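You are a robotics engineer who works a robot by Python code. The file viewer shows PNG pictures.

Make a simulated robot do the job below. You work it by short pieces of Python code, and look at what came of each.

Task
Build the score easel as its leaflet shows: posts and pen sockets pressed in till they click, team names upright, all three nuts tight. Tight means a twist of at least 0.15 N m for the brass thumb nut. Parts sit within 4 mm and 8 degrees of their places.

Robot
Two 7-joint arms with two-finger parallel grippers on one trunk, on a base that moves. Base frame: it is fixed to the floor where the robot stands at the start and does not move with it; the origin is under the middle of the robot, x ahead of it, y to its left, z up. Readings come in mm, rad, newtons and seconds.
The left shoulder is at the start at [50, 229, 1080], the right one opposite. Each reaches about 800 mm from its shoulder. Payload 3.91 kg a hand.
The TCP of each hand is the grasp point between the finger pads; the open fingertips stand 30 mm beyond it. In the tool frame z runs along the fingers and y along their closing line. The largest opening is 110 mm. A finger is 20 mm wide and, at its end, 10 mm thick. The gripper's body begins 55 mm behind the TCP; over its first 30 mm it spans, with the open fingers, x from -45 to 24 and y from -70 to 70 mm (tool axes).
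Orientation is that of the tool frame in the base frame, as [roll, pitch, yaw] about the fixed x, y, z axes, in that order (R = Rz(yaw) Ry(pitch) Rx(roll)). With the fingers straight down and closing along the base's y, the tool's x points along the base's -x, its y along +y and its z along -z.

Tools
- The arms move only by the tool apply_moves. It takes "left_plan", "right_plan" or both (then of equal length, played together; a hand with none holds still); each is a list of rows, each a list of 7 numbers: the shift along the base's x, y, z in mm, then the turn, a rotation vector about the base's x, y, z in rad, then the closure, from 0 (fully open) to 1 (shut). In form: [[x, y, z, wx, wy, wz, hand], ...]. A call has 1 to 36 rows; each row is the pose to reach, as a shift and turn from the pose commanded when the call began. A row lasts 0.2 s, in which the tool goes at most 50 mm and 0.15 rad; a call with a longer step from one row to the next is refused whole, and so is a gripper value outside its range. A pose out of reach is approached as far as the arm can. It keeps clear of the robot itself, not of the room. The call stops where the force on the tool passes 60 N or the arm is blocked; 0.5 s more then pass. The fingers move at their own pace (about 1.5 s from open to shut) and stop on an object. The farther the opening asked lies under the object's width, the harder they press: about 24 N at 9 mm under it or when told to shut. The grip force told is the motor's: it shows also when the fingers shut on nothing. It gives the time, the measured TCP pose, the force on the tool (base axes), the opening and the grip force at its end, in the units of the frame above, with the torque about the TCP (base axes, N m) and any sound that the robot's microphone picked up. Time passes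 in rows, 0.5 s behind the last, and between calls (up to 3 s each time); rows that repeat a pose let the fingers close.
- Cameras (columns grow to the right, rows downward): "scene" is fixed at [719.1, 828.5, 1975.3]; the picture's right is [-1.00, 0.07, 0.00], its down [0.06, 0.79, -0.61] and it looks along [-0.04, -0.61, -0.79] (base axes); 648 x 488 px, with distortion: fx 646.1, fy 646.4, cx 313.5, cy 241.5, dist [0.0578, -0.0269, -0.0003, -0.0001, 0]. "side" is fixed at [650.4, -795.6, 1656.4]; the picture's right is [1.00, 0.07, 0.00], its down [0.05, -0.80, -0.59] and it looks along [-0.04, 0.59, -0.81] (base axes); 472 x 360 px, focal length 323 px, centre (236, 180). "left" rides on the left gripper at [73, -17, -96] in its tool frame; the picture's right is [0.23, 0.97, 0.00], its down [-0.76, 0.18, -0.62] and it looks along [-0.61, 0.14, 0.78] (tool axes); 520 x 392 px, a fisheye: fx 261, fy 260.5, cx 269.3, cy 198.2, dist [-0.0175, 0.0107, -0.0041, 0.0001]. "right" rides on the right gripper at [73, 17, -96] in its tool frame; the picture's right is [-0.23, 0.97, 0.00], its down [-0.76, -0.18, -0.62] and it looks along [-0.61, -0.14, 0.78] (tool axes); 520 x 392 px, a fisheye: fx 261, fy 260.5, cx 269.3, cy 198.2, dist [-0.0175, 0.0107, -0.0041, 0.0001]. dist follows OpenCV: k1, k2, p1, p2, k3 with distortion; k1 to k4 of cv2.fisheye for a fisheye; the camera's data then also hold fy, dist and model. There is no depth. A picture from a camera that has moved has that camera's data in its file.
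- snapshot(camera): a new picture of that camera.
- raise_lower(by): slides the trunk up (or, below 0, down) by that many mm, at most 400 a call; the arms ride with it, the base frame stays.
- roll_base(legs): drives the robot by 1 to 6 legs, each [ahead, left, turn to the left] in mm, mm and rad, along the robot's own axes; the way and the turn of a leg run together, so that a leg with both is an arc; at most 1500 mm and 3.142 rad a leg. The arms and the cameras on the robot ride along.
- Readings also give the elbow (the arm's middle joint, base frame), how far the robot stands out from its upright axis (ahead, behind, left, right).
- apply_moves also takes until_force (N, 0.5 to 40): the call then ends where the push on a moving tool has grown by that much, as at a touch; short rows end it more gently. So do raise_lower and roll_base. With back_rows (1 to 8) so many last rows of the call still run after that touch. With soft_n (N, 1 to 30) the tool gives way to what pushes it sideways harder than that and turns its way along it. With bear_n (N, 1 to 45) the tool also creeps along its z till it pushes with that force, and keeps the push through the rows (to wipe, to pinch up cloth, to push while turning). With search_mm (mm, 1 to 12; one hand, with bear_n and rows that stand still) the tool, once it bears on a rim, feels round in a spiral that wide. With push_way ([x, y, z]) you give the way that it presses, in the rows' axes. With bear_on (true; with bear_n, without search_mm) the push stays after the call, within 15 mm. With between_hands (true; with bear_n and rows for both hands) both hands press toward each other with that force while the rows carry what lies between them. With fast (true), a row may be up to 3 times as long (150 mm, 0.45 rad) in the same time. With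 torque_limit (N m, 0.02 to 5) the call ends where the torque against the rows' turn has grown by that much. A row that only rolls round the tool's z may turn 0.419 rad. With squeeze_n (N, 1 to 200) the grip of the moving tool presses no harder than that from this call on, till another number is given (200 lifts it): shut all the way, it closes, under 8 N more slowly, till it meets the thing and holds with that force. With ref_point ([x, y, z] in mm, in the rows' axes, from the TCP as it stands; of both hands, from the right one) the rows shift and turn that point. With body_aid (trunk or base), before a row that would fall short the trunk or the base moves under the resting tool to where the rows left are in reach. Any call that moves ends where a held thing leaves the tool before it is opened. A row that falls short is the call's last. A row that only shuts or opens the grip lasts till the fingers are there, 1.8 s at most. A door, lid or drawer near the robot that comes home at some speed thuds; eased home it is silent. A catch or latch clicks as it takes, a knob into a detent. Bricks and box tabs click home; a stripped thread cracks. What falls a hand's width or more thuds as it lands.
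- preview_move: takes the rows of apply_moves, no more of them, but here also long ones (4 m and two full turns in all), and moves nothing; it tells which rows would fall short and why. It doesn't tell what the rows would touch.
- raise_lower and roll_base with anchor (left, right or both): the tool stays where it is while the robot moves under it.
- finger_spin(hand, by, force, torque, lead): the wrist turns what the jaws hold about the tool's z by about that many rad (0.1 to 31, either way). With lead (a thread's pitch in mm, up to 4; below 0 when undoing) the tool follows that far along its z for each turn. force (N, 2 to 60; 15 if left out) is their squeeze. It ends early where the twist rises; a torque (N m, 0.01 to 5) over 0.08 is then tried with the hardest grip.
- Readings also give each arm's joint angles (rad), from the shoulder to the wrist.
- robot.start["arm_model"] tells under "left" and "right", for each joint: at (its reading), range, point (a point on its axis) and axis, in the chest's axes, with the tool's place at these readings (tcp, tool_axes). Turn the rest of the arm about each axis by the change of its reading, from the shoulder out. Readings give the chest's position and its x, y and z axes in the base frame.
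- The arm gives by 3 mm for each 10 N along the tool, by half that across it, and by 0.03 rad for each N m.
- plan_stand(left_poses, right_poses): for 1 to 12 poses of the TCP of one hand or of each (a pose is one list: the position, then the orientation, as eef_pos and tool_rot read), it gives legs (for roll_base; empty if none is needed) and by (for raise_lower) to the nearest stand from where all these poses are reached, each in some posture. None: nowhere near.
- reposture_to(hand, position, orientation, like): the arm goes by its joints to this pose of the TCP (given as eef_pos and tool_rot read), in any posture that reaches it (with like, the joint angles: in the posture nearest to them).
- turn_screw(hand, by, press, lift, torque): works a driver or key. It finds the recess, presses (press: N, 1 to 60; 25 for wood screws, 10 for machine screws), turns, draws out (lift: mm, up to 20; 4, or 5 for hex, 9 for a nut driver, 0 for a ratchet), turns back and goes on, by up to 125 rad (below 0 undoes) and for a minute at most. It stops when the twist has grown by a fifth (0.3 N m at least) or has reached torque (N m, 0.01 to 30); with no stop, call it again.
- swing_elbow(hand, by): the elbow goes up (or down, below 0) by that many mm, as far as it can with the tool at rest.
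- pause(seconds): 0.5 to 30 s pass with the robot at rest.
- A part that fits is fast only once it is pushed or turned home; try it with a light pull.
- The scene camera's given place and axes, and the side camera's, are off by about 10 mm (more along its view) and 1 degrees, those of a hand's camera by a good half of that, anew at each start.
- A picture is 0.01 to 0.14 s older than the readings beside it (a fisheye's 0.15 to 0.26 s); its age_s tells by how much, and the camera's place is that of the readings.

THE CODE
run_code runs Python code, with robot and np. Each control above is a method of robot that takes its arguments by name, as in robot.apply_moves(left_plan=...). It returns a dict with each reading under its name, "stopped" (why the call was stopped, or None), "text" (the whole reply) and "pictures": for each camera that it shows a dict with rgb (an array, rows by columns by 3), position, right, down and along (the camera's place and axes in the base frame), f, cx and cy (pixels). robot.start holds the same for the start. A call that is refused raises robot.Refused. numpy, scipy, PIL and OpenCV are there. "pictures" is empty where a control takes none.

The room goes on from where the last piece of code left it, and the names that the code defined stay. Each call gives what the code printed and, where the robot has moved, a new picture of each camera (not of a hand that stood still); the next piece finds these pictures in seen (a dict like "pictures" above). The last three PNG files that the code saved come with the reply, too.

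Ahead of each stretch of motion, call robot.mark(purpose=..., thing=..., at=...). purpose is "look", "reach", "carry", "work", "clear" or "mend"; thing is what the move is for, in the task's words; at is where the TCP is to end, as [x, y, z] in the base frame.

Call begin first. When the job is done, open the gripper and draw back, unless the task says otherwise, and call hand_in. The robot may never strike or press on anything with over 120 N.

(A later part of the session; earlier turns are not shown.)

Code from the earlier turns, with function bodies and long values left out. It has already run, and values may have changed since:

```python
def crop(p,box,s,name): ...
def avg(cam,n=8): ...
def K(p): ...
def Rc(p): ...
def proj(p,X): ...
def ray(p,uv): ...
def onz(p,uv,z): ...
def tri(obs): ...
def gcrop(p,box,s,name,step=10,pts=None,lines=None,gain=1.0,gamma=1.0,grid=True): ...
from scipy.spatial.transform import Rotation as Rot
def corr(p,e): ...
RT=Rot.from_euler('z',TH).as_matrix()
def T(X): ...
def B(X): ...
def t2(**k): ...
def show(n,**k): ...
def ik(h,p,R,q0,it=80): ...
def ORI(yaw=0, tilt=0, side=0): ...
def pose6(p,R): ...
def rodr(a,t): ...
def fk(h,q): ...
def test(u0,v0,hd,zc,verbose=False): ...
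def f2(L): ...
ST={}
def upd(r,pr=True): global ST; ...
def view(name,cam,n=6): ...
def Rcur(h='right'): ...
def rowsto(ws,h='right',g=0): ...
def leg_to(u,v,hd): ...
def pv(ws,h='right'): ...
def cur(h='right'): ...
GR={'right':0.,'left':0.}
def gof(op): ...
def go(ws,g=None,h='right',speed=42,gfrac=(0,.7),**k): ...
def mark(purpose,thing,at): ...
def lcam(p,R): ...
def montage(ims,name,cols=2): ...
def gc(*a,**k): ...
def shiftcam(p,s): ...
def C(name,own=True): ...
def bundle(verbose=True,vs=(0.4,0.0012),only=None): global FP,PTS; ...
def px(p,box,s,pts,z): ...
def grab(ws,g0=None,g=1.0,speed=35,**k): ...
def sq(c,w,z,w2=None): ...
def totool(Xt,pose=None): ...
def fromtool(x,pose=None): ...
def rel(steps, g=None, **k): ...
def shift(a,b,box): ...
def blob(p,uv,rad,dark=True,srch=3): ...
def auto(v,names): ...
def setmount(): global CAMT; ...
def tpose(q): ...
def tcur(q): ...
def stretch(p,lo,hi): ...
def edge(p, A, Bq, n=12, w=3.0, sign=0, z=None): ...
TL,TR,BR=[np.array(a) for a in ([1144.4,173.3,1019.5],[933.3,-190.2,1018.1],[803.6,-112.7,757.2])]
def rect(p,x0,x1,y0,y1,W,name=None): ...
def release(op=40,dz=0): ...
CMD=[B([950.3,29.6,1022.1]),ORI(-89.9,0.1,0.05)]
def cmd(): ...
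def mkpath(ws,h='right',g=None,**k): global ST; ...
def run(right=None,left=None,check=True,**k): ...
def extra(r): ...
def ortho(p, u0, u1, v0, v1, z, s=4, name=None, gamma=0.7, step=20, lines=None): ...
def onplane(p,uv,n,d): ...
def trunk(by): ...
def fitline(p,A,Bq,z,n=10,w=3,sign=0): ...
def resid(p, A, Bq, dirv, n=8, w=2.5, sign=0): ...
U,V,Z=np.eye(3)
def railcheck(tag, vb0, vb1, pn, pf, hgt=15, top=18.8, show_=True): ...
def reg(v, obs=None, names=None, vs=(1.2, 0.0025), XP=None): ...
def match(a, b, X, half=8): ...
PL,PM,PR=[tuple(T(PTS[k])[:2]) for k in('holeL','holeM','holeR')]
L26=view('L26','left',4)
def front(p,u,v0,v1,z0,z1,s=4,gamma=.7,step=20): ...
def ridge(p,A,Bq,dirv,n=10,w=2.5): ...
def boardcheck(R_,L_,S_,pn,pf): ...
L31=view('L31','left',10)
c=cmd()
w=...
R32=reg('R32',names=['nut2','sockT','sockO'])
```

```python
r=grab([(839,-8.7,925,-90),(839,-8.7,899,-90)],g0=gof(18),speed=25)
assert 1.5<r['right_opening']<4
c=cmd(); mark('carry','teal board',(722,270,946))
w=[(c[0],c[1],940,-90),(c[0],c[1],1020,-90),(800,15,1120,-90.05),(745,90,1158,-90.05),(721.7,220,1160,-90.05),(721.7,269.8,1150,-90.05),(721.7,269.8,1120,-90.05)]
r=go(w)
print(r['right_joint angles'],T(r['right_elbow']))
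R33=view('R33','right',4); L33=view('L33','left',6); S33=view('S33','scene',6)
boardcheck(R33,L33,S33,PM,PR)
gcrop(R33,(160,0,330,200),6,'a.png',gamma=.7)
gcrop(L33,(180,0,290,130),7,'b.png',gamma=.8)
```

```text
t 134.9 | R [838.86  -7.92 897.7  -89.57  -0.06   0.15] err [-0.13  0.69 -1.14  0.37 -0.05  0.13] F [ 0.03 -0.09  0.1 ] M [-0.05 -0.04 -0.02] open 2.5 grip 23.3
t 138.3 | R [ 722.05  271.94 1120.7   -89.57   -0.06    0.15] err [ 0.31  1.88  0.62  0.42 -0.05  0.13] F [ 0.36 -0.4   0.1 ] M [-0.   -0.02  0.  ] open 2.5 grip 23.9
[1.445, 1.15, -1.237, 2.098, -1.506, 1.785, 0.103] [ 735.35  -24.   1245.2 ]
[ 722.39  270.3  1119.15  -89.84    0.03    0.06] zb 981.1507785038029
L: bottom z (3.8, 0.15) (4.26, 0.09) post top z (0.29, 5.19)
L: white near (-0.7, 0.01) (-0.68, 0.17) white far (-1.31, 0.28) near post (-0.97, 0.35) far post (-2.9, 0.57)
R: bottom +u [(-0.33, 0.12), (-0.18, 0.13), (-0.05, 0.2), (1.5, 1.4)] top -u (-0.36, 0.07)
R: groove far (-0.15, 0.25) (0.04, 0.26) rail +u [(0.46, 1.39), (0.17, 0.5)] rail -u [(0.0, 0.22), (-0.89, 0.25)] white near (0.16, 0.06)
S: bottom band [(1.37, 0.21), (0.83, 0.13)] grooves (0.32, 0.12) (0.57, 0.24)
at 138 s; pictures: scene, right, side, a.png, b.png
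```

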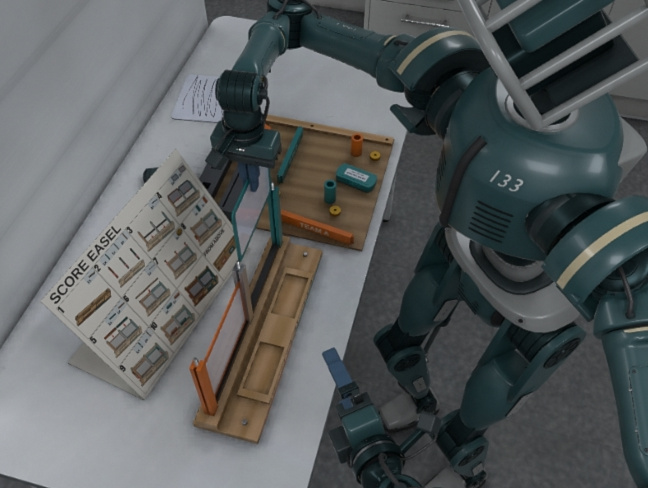

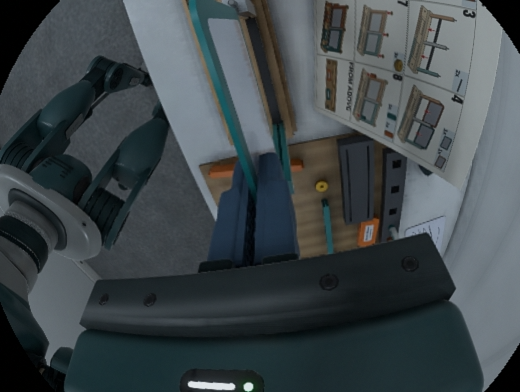

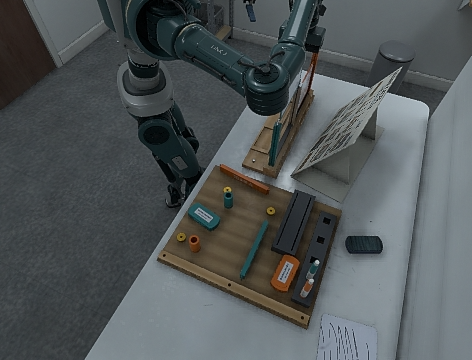

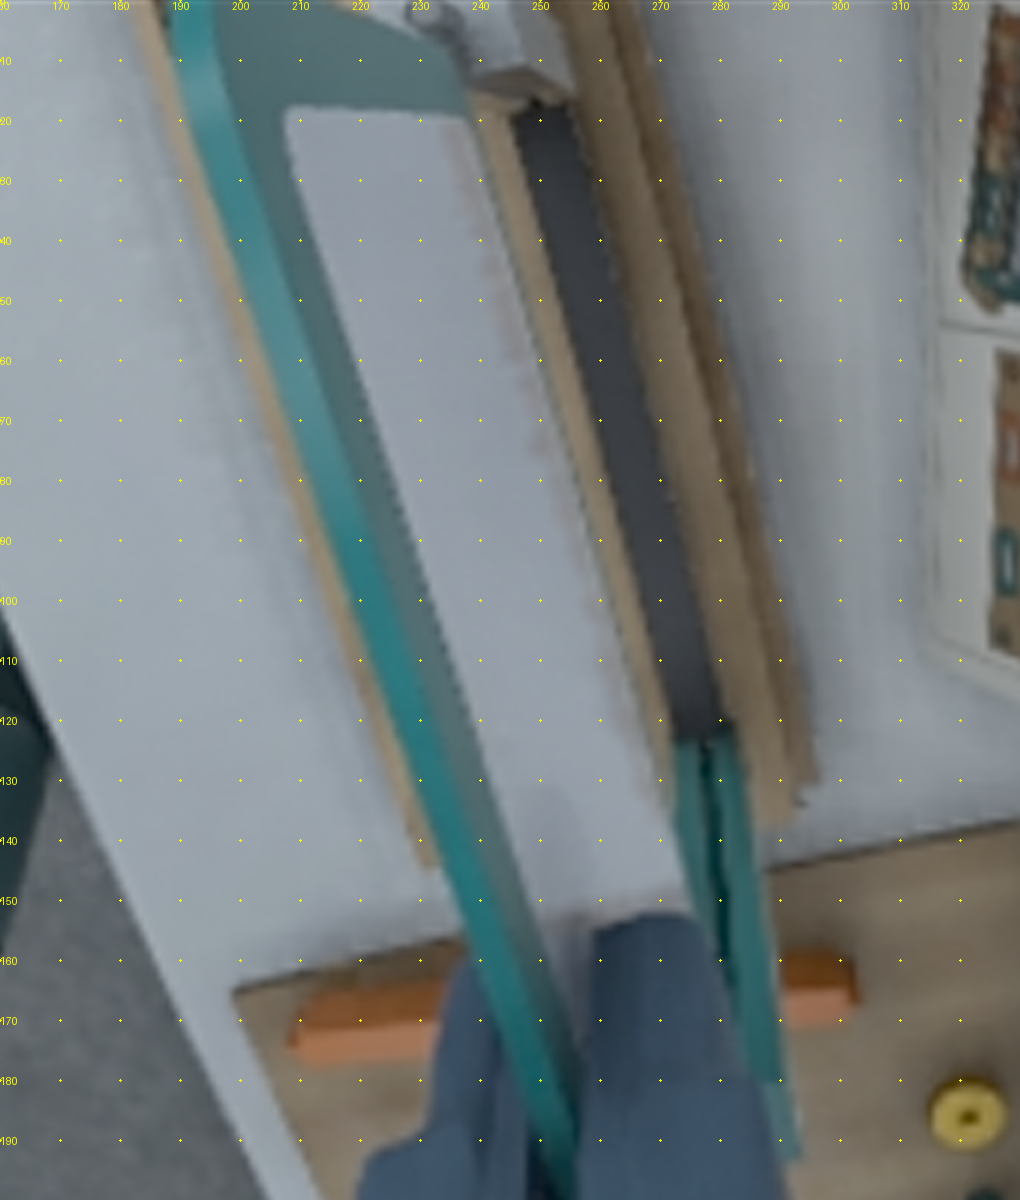

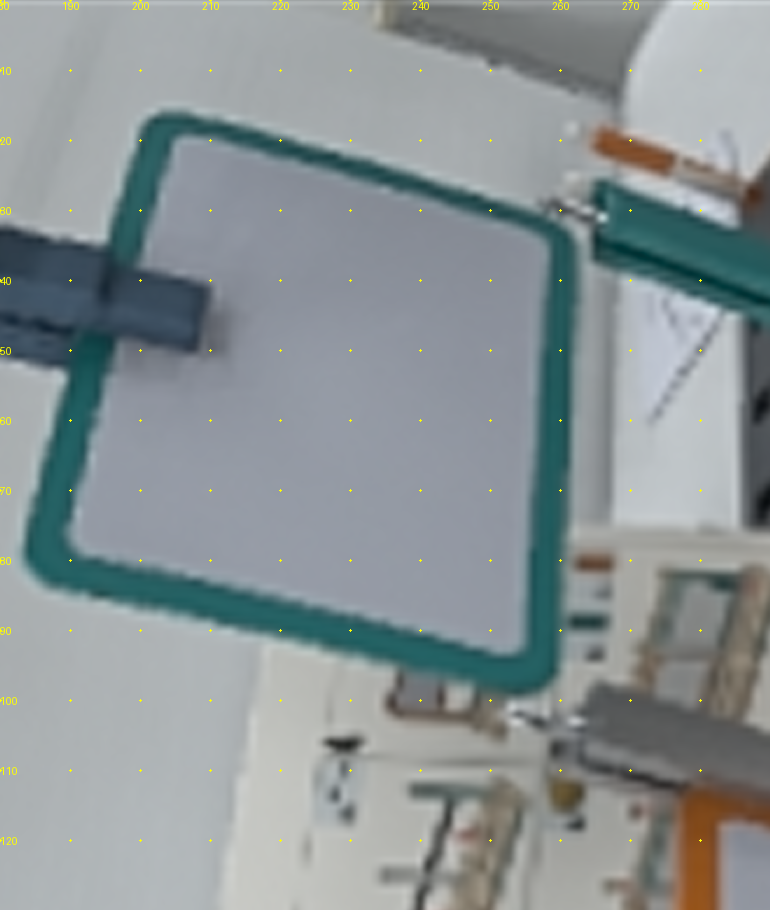

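```python
dx,dy,dyaw=0,-0.2,-0.45
r=rel([(dx,dy,-2,dyaw),(dx,dy,-5,dyaw)]+[(dx,dy,-z,dyaw) for z in range(8,33,3)],until_force=4)
```

```text
t 140.0 | R [ 722.87  268.51 1109.7   -90.55   -0.06    0.15] err [ 1.13 -1.35  0.01 -0.11 -0.05  0.13] F [-0.13 -1.11  0.4 ] M [ 0.01 -0.04 -0.02] open 2.5 grip 24.1
   >> stopped in row 6 (right hand): the force on the tool changed by as much as was asked; the commanded pose now lies on the row's line, as far along as the tool got
at 140 s; pictures: scene, right, side
```

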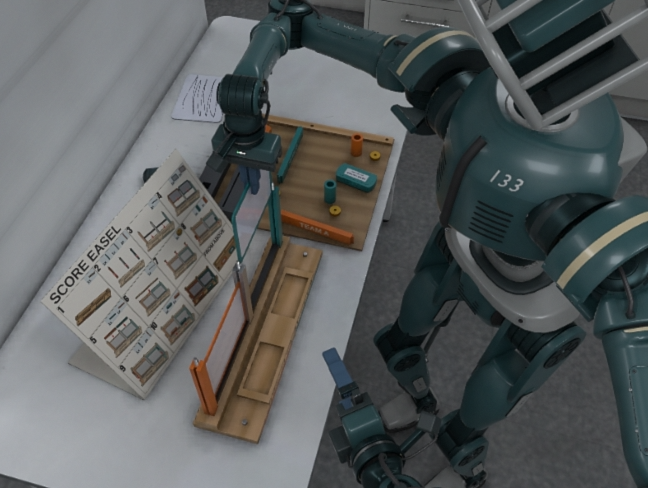

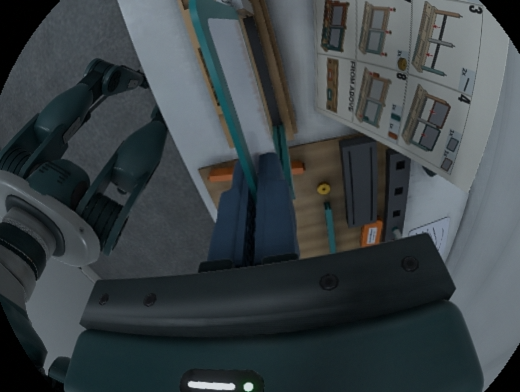

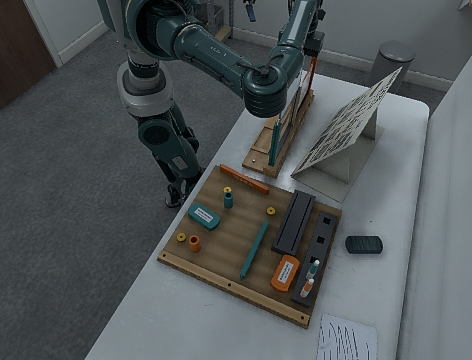

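```python
R34=view('R34','right',4); L34=view('L34','left',6); S34=view('S34','scene',6)
boardcheck(R34,L34,S34,PM,PR); print(shift(R33,R34,(190,10,225,90)))
for p in (R33,R34): print('near post +u top edge',resid(p,(733,366,978),(733,380,978),U,6,2.5))
gcrop(R34,(215,0,265,30),16,'a.png',gamma=.7,lines=sq(PM,20,978))
```

```text
[ 723.58  268.49 1111.24  -90.61   -0.05    0.05] zb 973.2424474455486
L: bottom z (-0.72, 0.51) (-0.46, 0.33) post top z (-0.4, 3.71)
L: white near (-2.57, 0.17) (-2.85, 0.2) white far (-5.44, 0.77) near post (-1.67, 0.56) far post (-3.74, 0.04)
R: bottom +u [(1.72, 0.11), (1.41, 0.16), (1.06, 0.26), (1.29, 0.38)] top -u (0.9, 0.57)
R: groove far (-0.04, 0.28) (0.24, 0.26) rail +u [(1.35, 2.34), (-0.34, 0.24)] rail -u [(-0.3, 0.22), (-1.28, 0.05)] white near (-0.59, 0.14)
S: bottom band [(2.14, 0.37), (0.11, 0.31)] grooves (0.42, 0.05) (0.57, 0.29)
[-0.49 -0.21  0.92]
near post +u top edge (-0.17, 0.26)
near post +u top edge (-0.08, 0.31)
at 140 s; pictures: a.png
```

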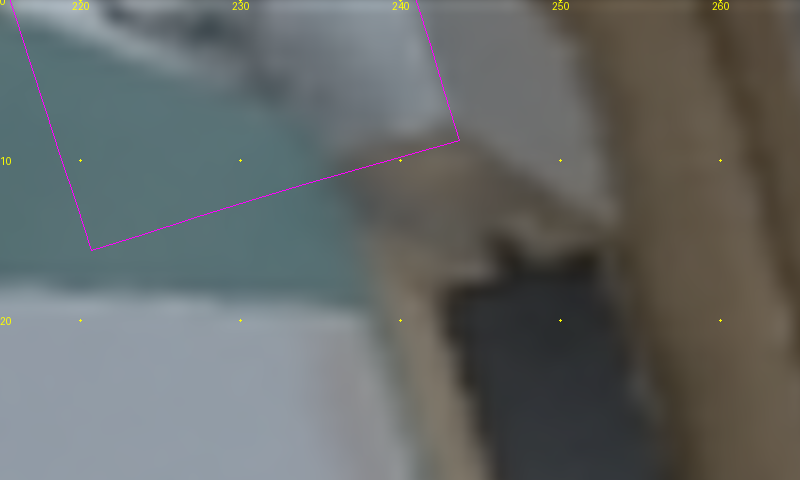

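```python
r=rel([(-.5,.5,-.3,.1),(-1.1,.9,-.8,.2),(-1.8,.9,-1.6,.2),(-1.4,.9,-3.5,.2)]+[(-1.1,.9,-z,.2) for z in range(6,28,3)],until_force=5)
```

```text
t 141.7 | R [ 722.35  269.07 1110.5   -90.61    0.17    0.26] err [ 0.61 -0.79  0.81 -0.16  0.18  0.25] F [ 0.74 -2.92  1.8 ] M [-0.09 -0.08 -0.05] open 2.5 grip 24.2
   >> stopped in row 6 (right hand): the force on the tool changed by as much as was asked; the commanded pose now lies on the row's line, as far along as the tool got
at 142 s; pictures: scene, side
```

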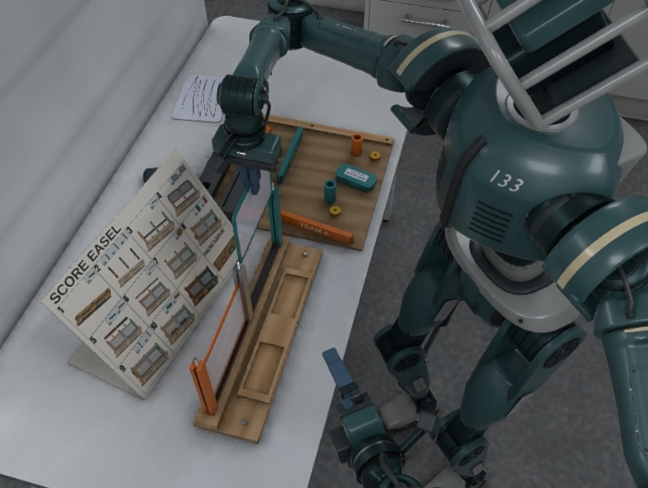

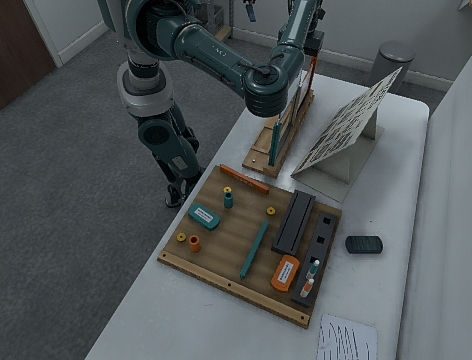

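```python
import re
CMD[0]=CMD[0]+B([-1.1,.9,0.5]); CMD[1]=Rot.from_euler('z',.2,degrees=True).as_matrix()@CMD[1]; print(cmd(),cur()-cmd())
R35=view('R35','right',4); L35=view('L35','left',6); S35=view('S35','scene',6)
boardcheck(R35,L35,S35,PM,PR); print(shift(R33,R35,(190,10,225,90)))
print('near post +u top edge',resid(R35,(733,366,978),(733,380,978),U,6,2.5))
ims=[]
for p,X in((L35,(723,PM[1]-10,978)),(L35,(723,PR[1]+10,978)),(S35,(723,PM[1]-10,978)),(S35,(723,PR[1]+10,978))):
    u,w=np.round(proj(p,B(X))[0]); ims.append(gc(p,(u-18,w-18,u+18,w+18),15,gamma=.7))
montage(ims,'a.png')
for nm,bx in dict(topL=(250,212,275,230),topM=(262,95,275,106),topR=(262,22,275,32),leaf=(262,130,300,200)).items(): print(nm,shift(L33,L35,bx))
```

```text
[ 720.64  270.76 1110.19  -90.24   -0.01    0.02] [ 1.71 -1.69  0.31 -0.36  0.18  0.25]
[ 721.4   270.08 1110.18  -90.64    0.16    0.14] zb 972.1809859270074
L: bottom z (0.41, 0.46) (0.93, 0.2) post top z (0.29, 5.18)
L: white near (-2.59, 0.03) (-2.72, 0.02) white far (-6.35, 0.04) near post (-1.81, 0.37) far post (-3.73, 0.04)
R: bottom +u [(0.08, 0.19), (-0.4, 0.34), (-0.69, 0.1), (0.22, 1.74)] top -u (-0.96, 0.47)
R: groove far (-1.06, 0.31) (-1.07, 0.28) rail +u [(2.88, 0.04), (-1.39, 0.27)] rail -u [(-1.18, 0.11), (-1.95, 0.16)] white near (0.04, 0.06)
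S: bottom band [(1.88, 0.31), (0.21, 0.36)] grooves (0.54, 0.13) (0.51, 0.32)
[-0.16 -0.4   0.91]
near post +u top edge (-1.1, 0.37)
topL [ 0.1  -0.23  0.92]
topM [3.31 0.38 0.55]
topR [ 0.08 -0.07  0.97]
leaf [-0.12 -0.14  0.99]
at 142 s; pictures: a.png
```

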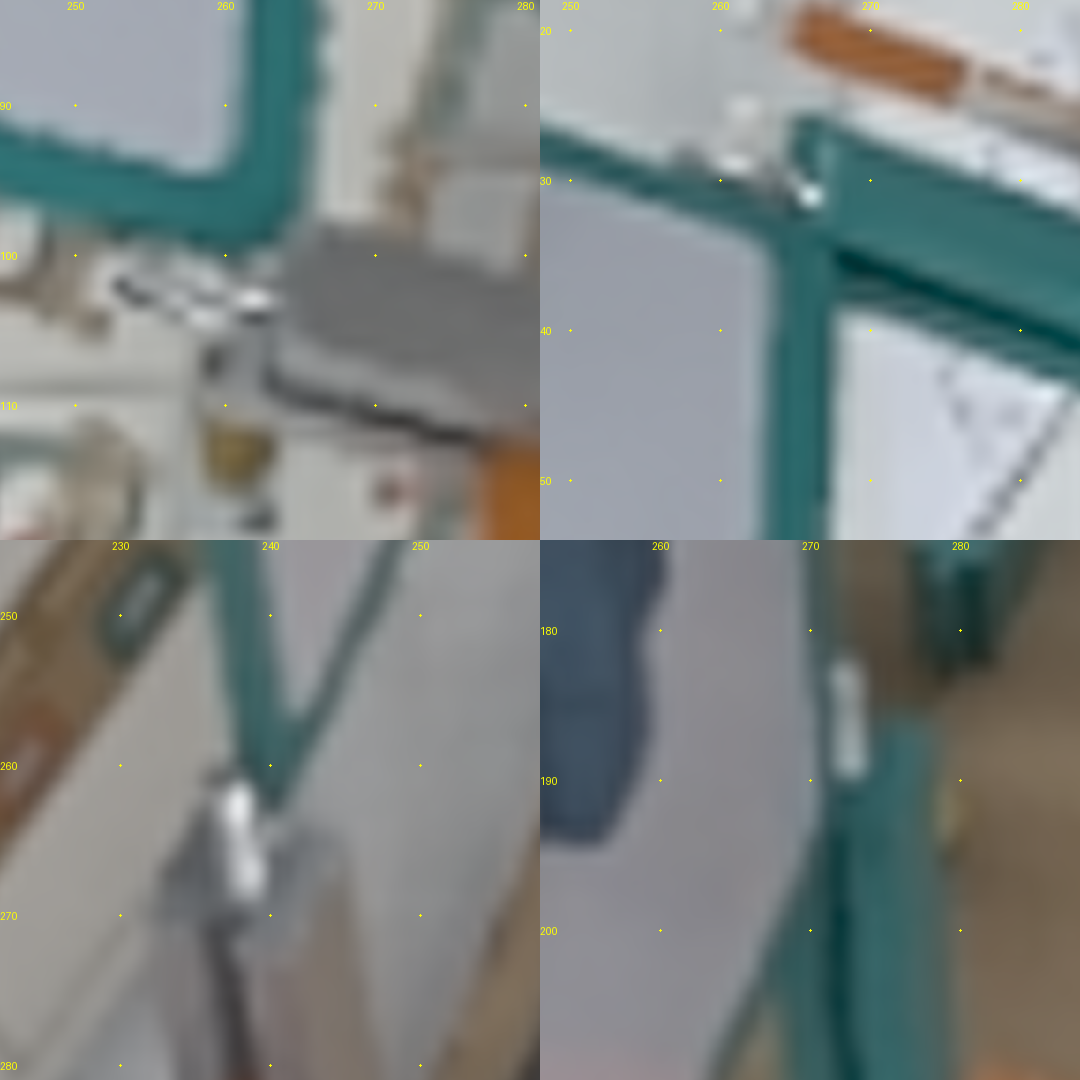

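```python
_run=run
def run(right=None,left=None,check=True,**k):
    c0,c1=CMD[0].copy(),CMD[1].copy()
    r=_run(right,left,check,**k)
    if right is not None and r['stopped'] and "row's line" in r['stopped'] and not any(x in k for x in('bear_n','soft_n','search_mm','back_rows')):
        i=int(re.search(r'row (\d+)',r['stopped']).group(1)); Zr=np.vstack([np.zeros(7),right]); a,b=Zr[i-1,:3],Zr[i,:3]; d=b-a
        s=((np.array(r['right_eef_pos'])-c0-a)@d)/max(d@d,1e-9)
        CMD[0]=c0+a+s*d; CMD[1]=Rot.from_rotvec(Zr[i-1,3:6]+np.clip(s,0,1)*(Zr[i,3:6]-Zr[i-1,3:6])).as_matrix()@c1
    return r
mark('mend','teal board',(722,270,946))
dx,dy,dyaw=0.2,-0.2,0.35
r=rel([(dx,dy,2.5,dyaw),(dx,dy,1,dyaw),(dx,dy,-1,dyaw)]+[(dx,dy,-z,dyaw) for z in range(3,26,3)],until_force=7)
```

```text
t 144.3 | R [ 721.62  270.19 1085.4   -90.09    0.17    0.26] err [ 0.78 -0.37 -0.79 -0.2   0.18  0.25] F [-0.23  0.34 -0.7 ] M [0.01 0.03 0.01] open 2.5 grip 24.1
at 144 s; pictures: scene, right, side
```

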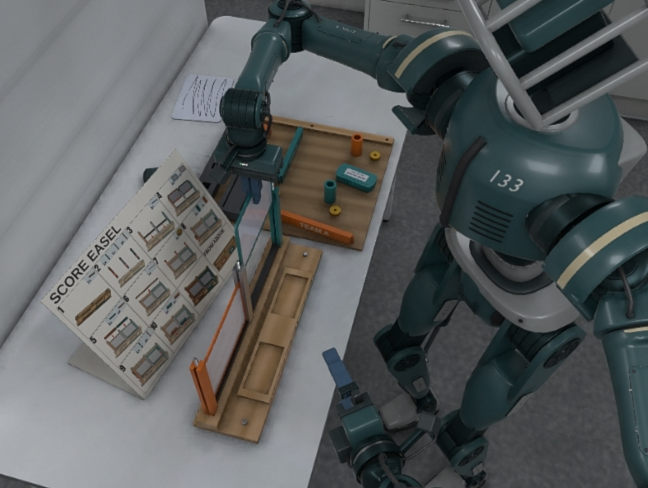

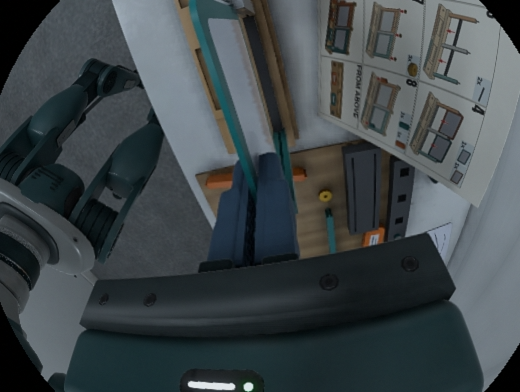

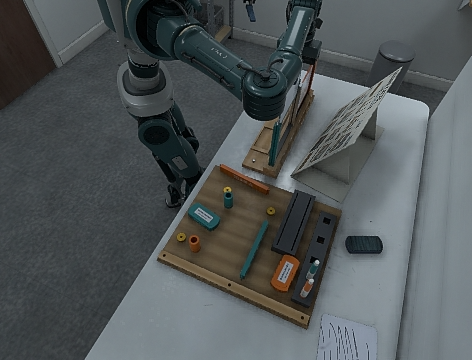

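```python
mark('carry','teal board',(722,270,946))
r=rel([(0.2,0,-z) for z in list(range(10,131,10))+[135,139,142,145,148,151]],until_force=8)
L36=view('L36','left',6)
print('white top teal',resid(L36,(720.7,300,939),(720.7,350,939),Z,10,2),resid(L36,(720.7,190,939),(720.7,230,939),Z,10,2),'orange',resid(L36,(721.7,400,939),(721.7,560,939),Z,10,2))
montage([ortho(C(v),540,780,35,115,786,4.5) for v in('R1','R32','R12')],'a.png',3)
montage([ortho(C(v),760,810,-260,-25,786,5.5) for v in('R16','R23','R1')],'b.png',1)
```

```text
t 151.1 | R [721.14 270.65 945.4  -89.98   0.06   0.26] err [ 0.1   0.09 -0.   -0.08  0.06  0.25] F [-0.18 -0.38  0.7 ] M [ 0.05 -0.02  0.01] open 2.5 grip 23.8
   >> stopped in row 18 (right hand): the force on the tool changed by as much as was asked; the commanded pose now lies on the row's line, as far along as the tool got
white top teal (-0.22, 0.01) (0.99, 0.02) orange (0.0, 0.85)
at 151 s; pictures: scene, right, side, a.png, b.png
```

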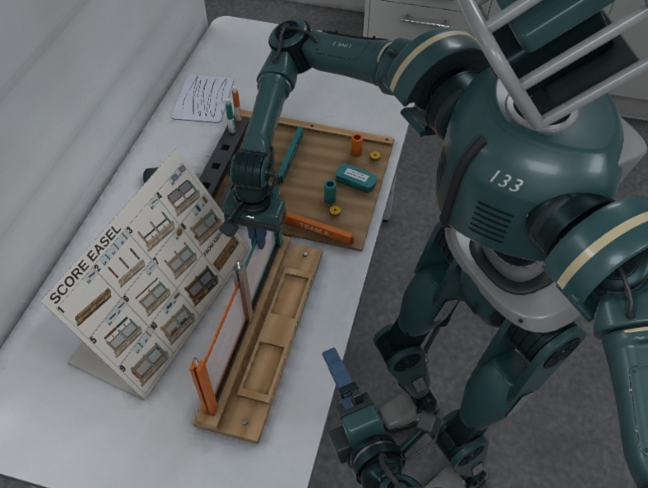

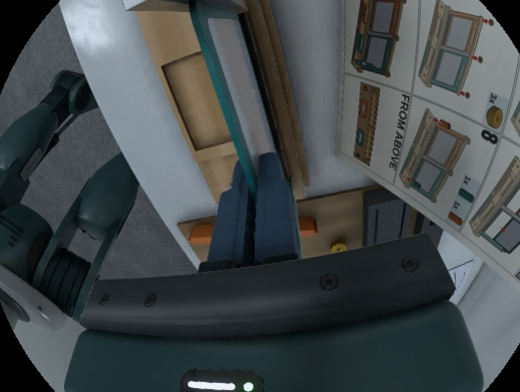

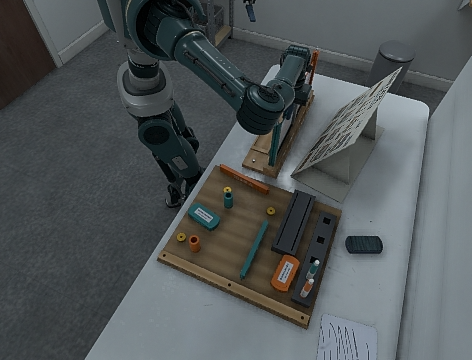

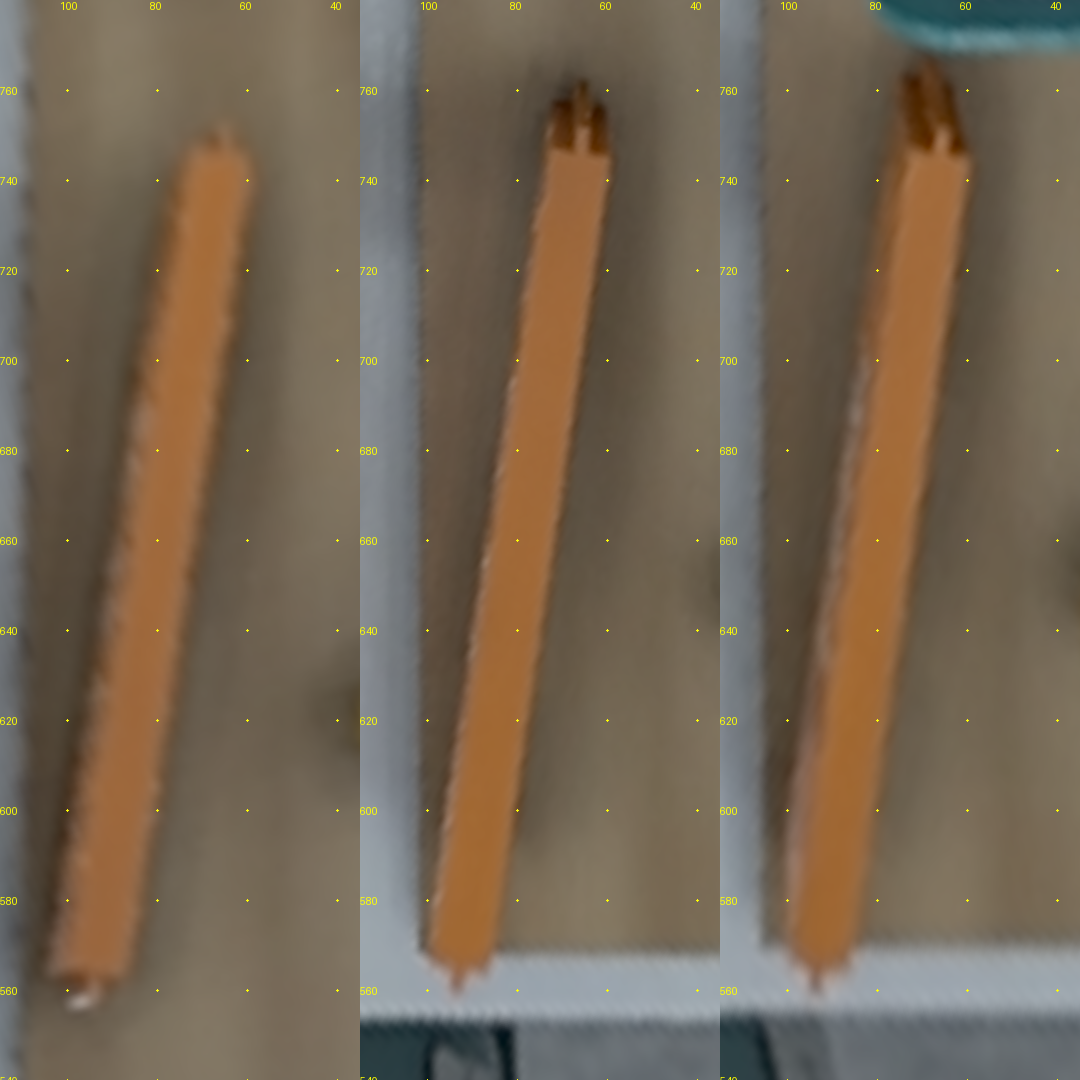

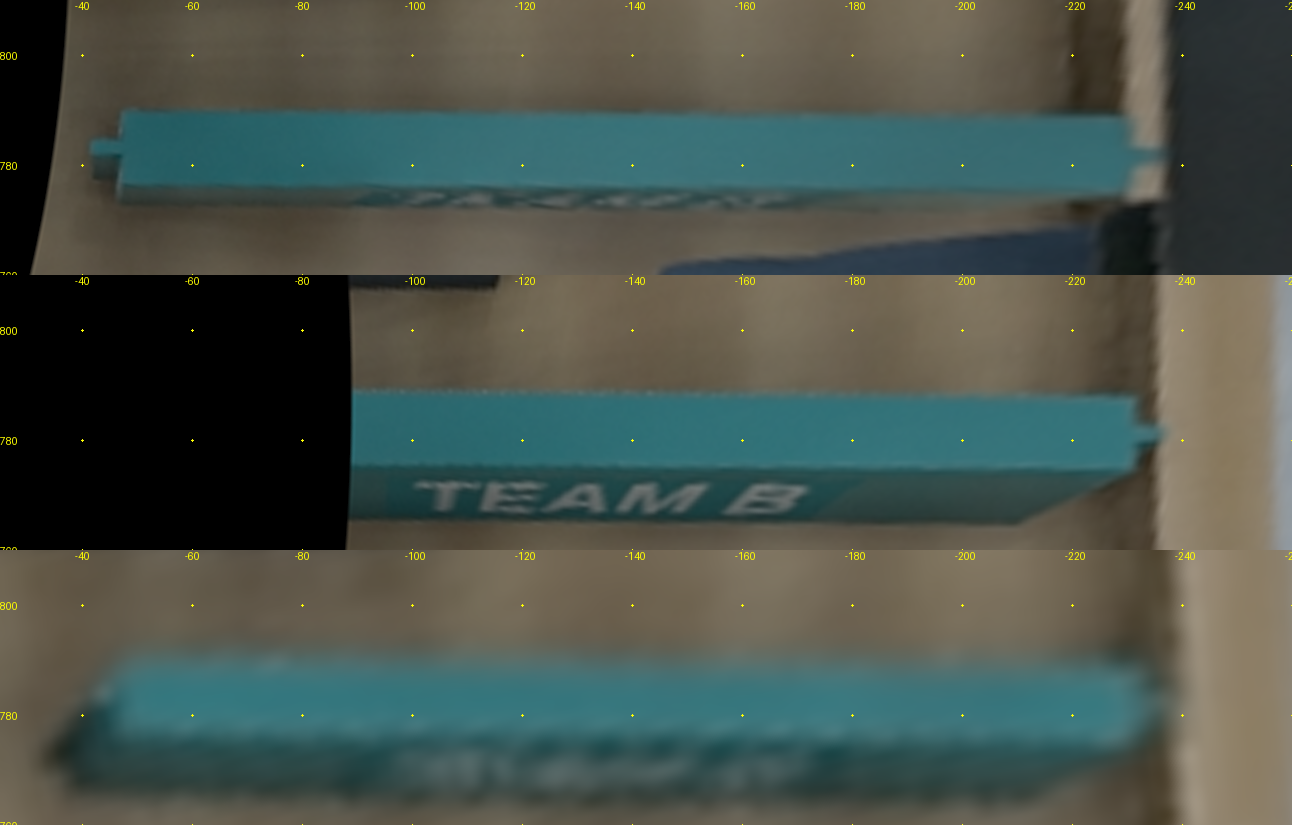

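```python
def boxpts(lo,hi,step=8):
    g=[np.linspace(a,b,max(2,int(np.ceil((b-a)/step))+1)) for a,b in zip(lo,hi)]; X=np.stack(np.meshgrid(*g),-1).reshape(-1,3)
    on=((X==np.array(lo))|(X==np.array(hi))).any(1); return X[on]
def handpts(op):
    h=op/2; P_=[boxpts((-10,h,0),(10,h+11,30)),boxpts((-10,-h-11,0),(10,-h,30)),boxpts((-11,h,-55),(11,h+17,0)),boxpts((-11,-h-17,-55),(11,-h,0)),
      boxpts((-26,-70,-110),(25,70,-55)),boxpts((-47,-35,-110),(-24,35,-55)),boxpts((66,8,-132),(102,44,-92)),boxpts((30,5,-130),(70,30,-112))]
    a=np.linspace(0,6.28,24); P_+= [np.c_[45*np.cos(a),45*np.sin(a),np.full(24,z)] for z in range(-230,-109,15)]
    return np.vstack(P_)
OB={'easel':((712,156,790),(734,593,979)),'studs':((718,162,979),(727,587,1001)),'base':((622,144,750),(746,606,793)),
    'rackB':((815,-125,755),(905,100,781)),'rackP':((925,-245,755),(977,62,781)),'penT':((941,-175,755),(961,-154,898)),'penO':((941,-225,755),(961,-205,898)),
    'sockO':((606,-218,755),(635,-189,815)),'sockT':((632,-41,755),(661,-12,815)),'erT':((548,-138,755),(648,-68,782)),'erO':((862,-222,755),(912,-122,782)),'table':((506,-700,700),(1200,780,757))}
LT,LR,LB=T(TL)+[0,4,0],T(TR)+[0,4,0],T(BR)+[0,4,0]
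def leafd(X):
    e1=(LT-LR); e2=(LB-LR); a=np.clip((X-LR)@e1/(e1@e1),0,1); b=np.clip((X-LR)@e2/(e2@e2),0,1); return np.linalg.norm(X-(LR+a[:,None]*e1+b[:,None]*e2),axis=1)
def clear(rows,held=None,skip=(),thr=15):
    out={}; Zr=np.vstack([np.r_[np.zeros(6),GR['right']],rows]); lp=T(ST['left_eef_pos'])+RT.T@Rcur('left')@np.array([0,0,30.]); 
    LH=T(np.array(ST['left_eef_pos'])+handpts(110)[::7]@Rcur('left').T)
    from scipy.spatial import cKDTree
    kd=cKDTree(LH)
    for s in np.arange(0,len(rows)+.01,.5):
        q=np.array([np.interp(s,np.arange(len(Zr)),Zr[:,i]) for i in range(7)]); R=Rot.from_rotvec(q[3:6]).as_matrix()@CMD[1]; p=CMD[0]+q[:3]
        for nm,Pp in(('hand',handpts(max(110*(1-q[6]),ST['right_opening'] if q[6]>.99 else 0))),('held',held)):
            if Pp is None: continue
            X=T(p+Pp@R.T)
            D={k:np.linalg.norm(np.maximum(0,np.maximum(np.array(lo)-X,X-np.array(hi))),axis=1).min() for k,(lo,hi) in OB.items()}; D['leaf']=leafd(X).min(); D['lefthand']=kd.query(X)[0].min()-15
            for k,d in D.items():
                if k not in skip and d<thr and d<out.get((nm,k),(1e9,))[0]: out[(nm,k)]=(round(float(d),1),float(s))
    print('rows',len(rows),'close:',out)
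c=cmd(); mark('clear','teal board',(c[0],c[1],1045))
release(22)
w=[(c[0],c[1],1015,-90),(700,225,1050,-80),(645,110,1030,-40),(632,80,930,-8.4),(634.9,82.3,835,-8.4)]
rows=mkpath(w,g=gof(32)); clear(rows,skip=('easel',)); 
rows2=mkpath(w[2:]+[(634.9,82.3,792,-8.4)],g=gof(32)); 
print(robot.preview_move(right_plan=rows)['text'])
keep=[CMD[0].copy(),CMD[1].copy()]; CMD[0]=B(w[1][:3]); CMD[1]=ORI(w[1][3]); clear(mkpath(w[2:]+[(634.9,82.3,792,-8.4)],g=gof(32)),thr=30); CMD[0],CMD[1]=keep
```

```text
t 151.7 | R [721.79 268.54 944.8  -90.09   0.06   0.26] err [ 0.75 -2.01 -0.6  -0.2   0.06  0.25] F [ 0.56  0.52 -0.1 ] M [-0.04  0.03  0.02] open 22.4 grip 0.0
rows 18 close: {('hand', 'studs'): (0.0, 0.0)}
right hand would fall short: row 8, 9, 10, 11, 12, 13, 14 (row 8: joint 4 at its end (1 is at the shoulder); short by 9.0 mm and 0.052 rad; another posture of the arm reaches the last pose; with body_aid the robot looks for a place from which the rows are in reach)
rows 15 close: {('hand', 'studs'): (18.8, 1.0), ('hand', 'base'): (27.4, 15.0), ('hand', 'table'): (5.0, 15.0)}
at 152 s; pictures: scene, right, side
```

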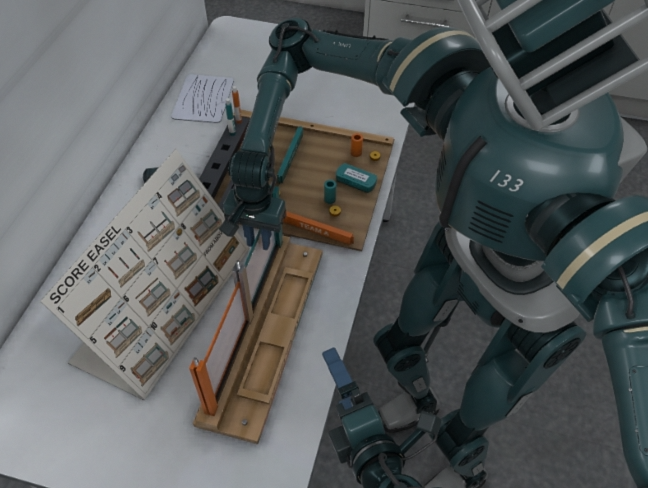

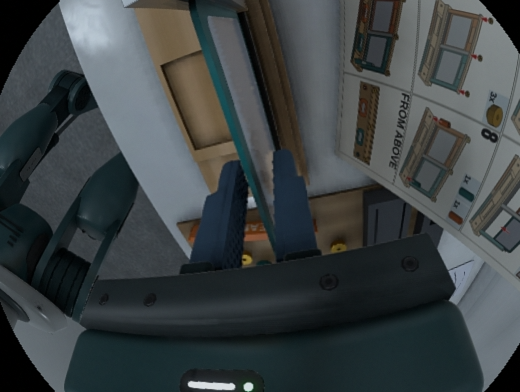

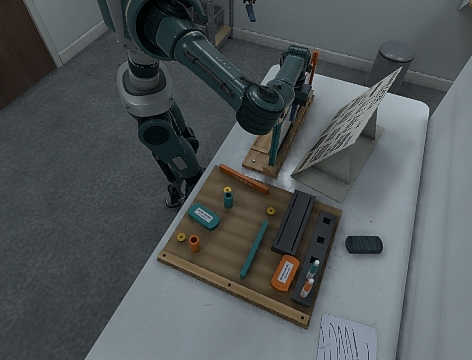

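```python
OB.pop('studs')
for k,pp in(('studL',PL),('studM',PM),('studR',PR)): OB[k]=((pp[0]-4,pp[1]-4,979),(pp[0]+4,pp[1]+4,1001))
w=[(c[0],c[1],1012,-88),(722,175,1048,-65),(712,60,1015,-35),(668,62,905,-12),(634.9,82.3,835,-8.4)]
rows=mkpath(w,g=gof(32)); clear(rows[4:] and rows,skip=('easel',),thr=25); clear(rows,thr=0.01)
print(robot.preview_move(right_plan=mkpath(w+[(634.9,82.3,792,-8.4)]))['text'])
mark('reach','TEAM A name bar',(634.9,82.3,792))
r=run(rows)
print(r['right_joint angles'],T(r['right_elbow']))
R37=view('R37','right',4); print(tcur(R37))
ortho(R37,530,780,20,140,785.5,4.5,'a.png')
```

```text
rows 16 close: {('hand', 'studR'): (16.0, 6.5)}
rows 16 close: {('hand', 'easel'): (0.0, 0.0)}
every row is in reach
t 155.3 | R [635.74  82.88 834.5   -8.62  -0.17  -0.26] err [ 0.74  0.51 -0.44 -0.19 -0.15 -0.23] F [ 0.24  0.51 -0.1 ] M [ 0.01 -0.01  0.02] open 31.5 grip 0.1
[0.817, 1.536, -1.845, 2.232, -2.379, 0.853, -1.239] [ 661.7  -130.52 1232.3 ]
[637.01  80.8  834.63  -8.68  -0.11  -0.44]
at 155 s; pictures: scene, right, side, a.png
```

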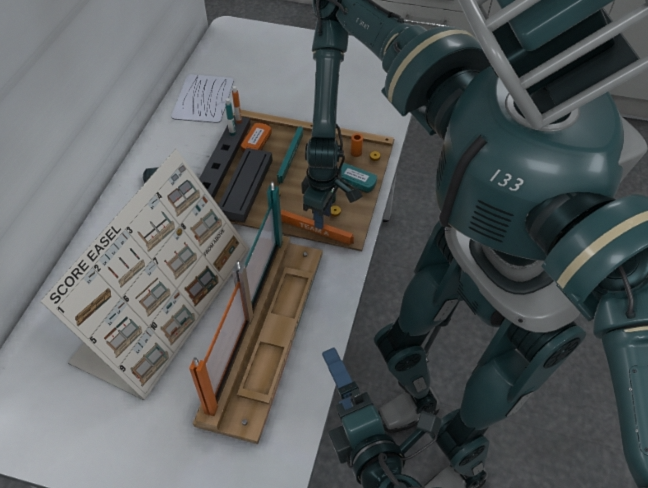

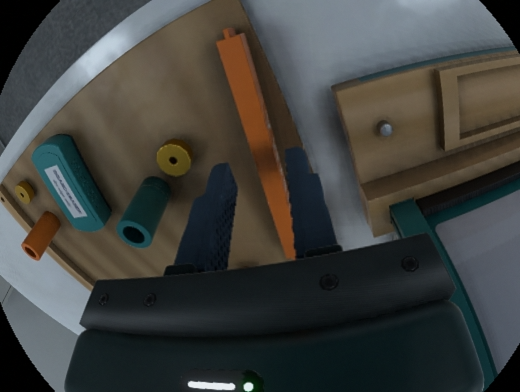

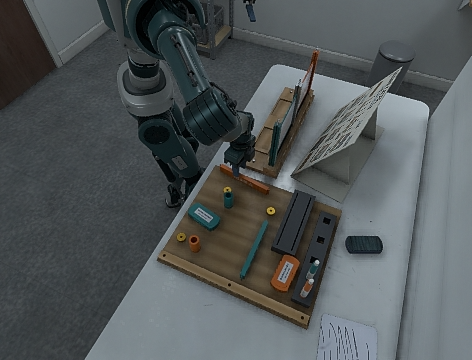

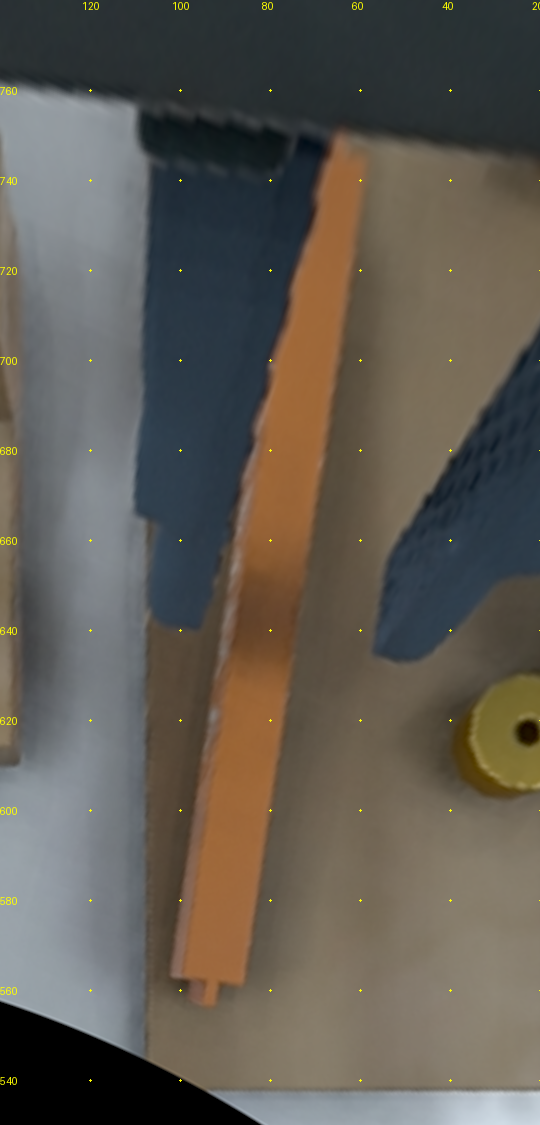

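```python
r=grab([(634,82.2,815,-8.4),(634,82.2,793,-8.4)],g0=gof(27),speed=25)
assert 12<r['right_opening']<17
R38=view('R38','right',4); print(tcur(R38))
HELD=boxpts((-118,-7,6),(78,7,35))
c=cmd(); mark('carry','TEAM A name bar',(722.5,498.5,984))
w=[(c[0],c[1],830,-8.4),(662,55,910,-10),(712,35,1030,-35),(722,130,1062,-70),(722.3,400,1064,-90),(722.3,498.5,1052,-90),(722.3,498.5,1019,-90)]
rows=mkpath(w); clear(rows,HELD,skip=('table',),thr=22); print(robot.preview_move(right_plan=rows)['text'])
gcrop(R38,(170,0,330,200),5,'a.png',gamma=.7)
```

```text
t 157.2 | R [634.89  81.4  793.1   -8.62   0.34  -0.03] err [ 0.78 -0.7   0.09 -0.19  0.3  -0.03] F [ 0.22 -0.03 -0.4 ] M [ 0.    0.02 -0.02] open 13.1 grip 24.2
[635.09  80.5  792.19  -8.75   0.2   -0.05]
rows 23 close: {('held', 'studM'): (2.2, 23.0), ('held', 'studL'): (2.3, 23.0), ('held', 'easel'): (5.0, 23.0), ('hand', 'easel'): (10.0, 23.0)}
every row is in reach
at 157 s; pictures: scene, right, side, a.png
```

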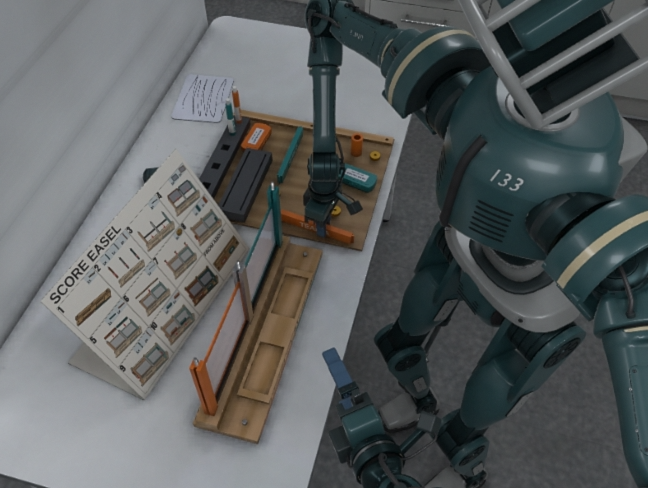

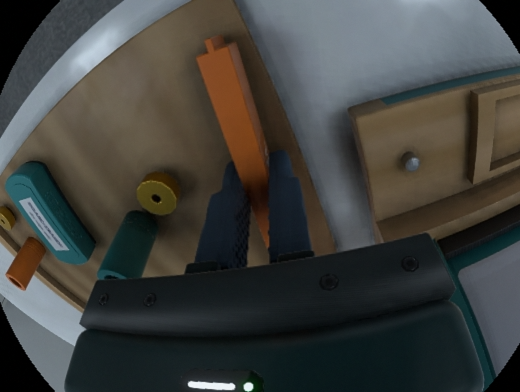

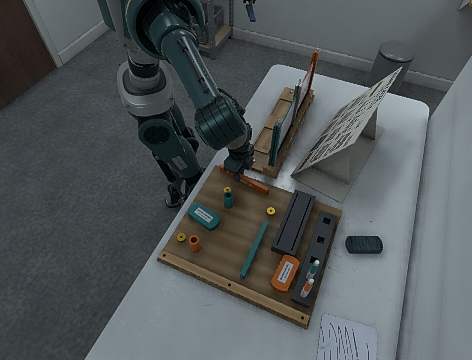

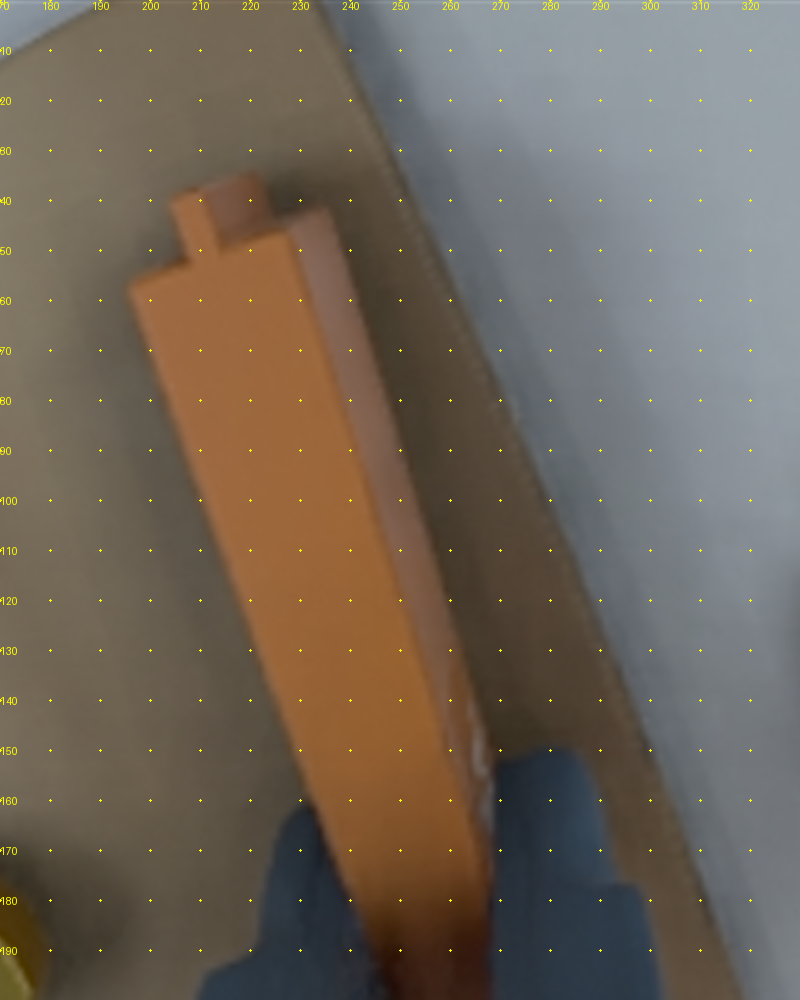

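```python
def intool(p,uv,zt):
    pt,R=tpose(p); d=ray(p,uv)@R; o=R.T@(p['position']-pt); return o+d*((zt-o[2])/d[:,2])[:,None]
print(intool(R38,[(195.8,56.8),(227.7,46.1),(204,40.2),(210.5,38),(231,160)],7.5),intool(R38,[(235.6,41.3),(221.8,34.3)],35.5))
r=run(rows)
R39=view('R39','right',4); L39=view('L39','left',6); S39=view('S39','scene',6); print(tcur(R39))
gcrop(R39,(180,0,270,90),11,'a.png',gamma=.7,lines=sq(PL,20,978))
```

```text
[[72.89 -7.05  7.5 ]
 [73.05  6.65  7.5 ]
 [78.49 -1.67  7.5 ]
 [78.5   1.09  7.5 ]
 [21.78 -7.9   7.5 ]] [[72.98  6.58 35.5 ]
 [78.62  1.05 35.5 ]]
t 162.4 | R [ 724.28  498.52 1020.4   -90.03   -0.06    0.03] err [ 1.75  0.02  1.23 -0.03 -0.05  0.03] F [0.4  0.36 0.8 ] M [ 0.    0.   -0.01] open 13.1 grip 23.8
[ 723.58  497.87 1019.15  -90.1    -0.06   -0.02]
at 162 s; pictures: scene, right, side, a.png
```

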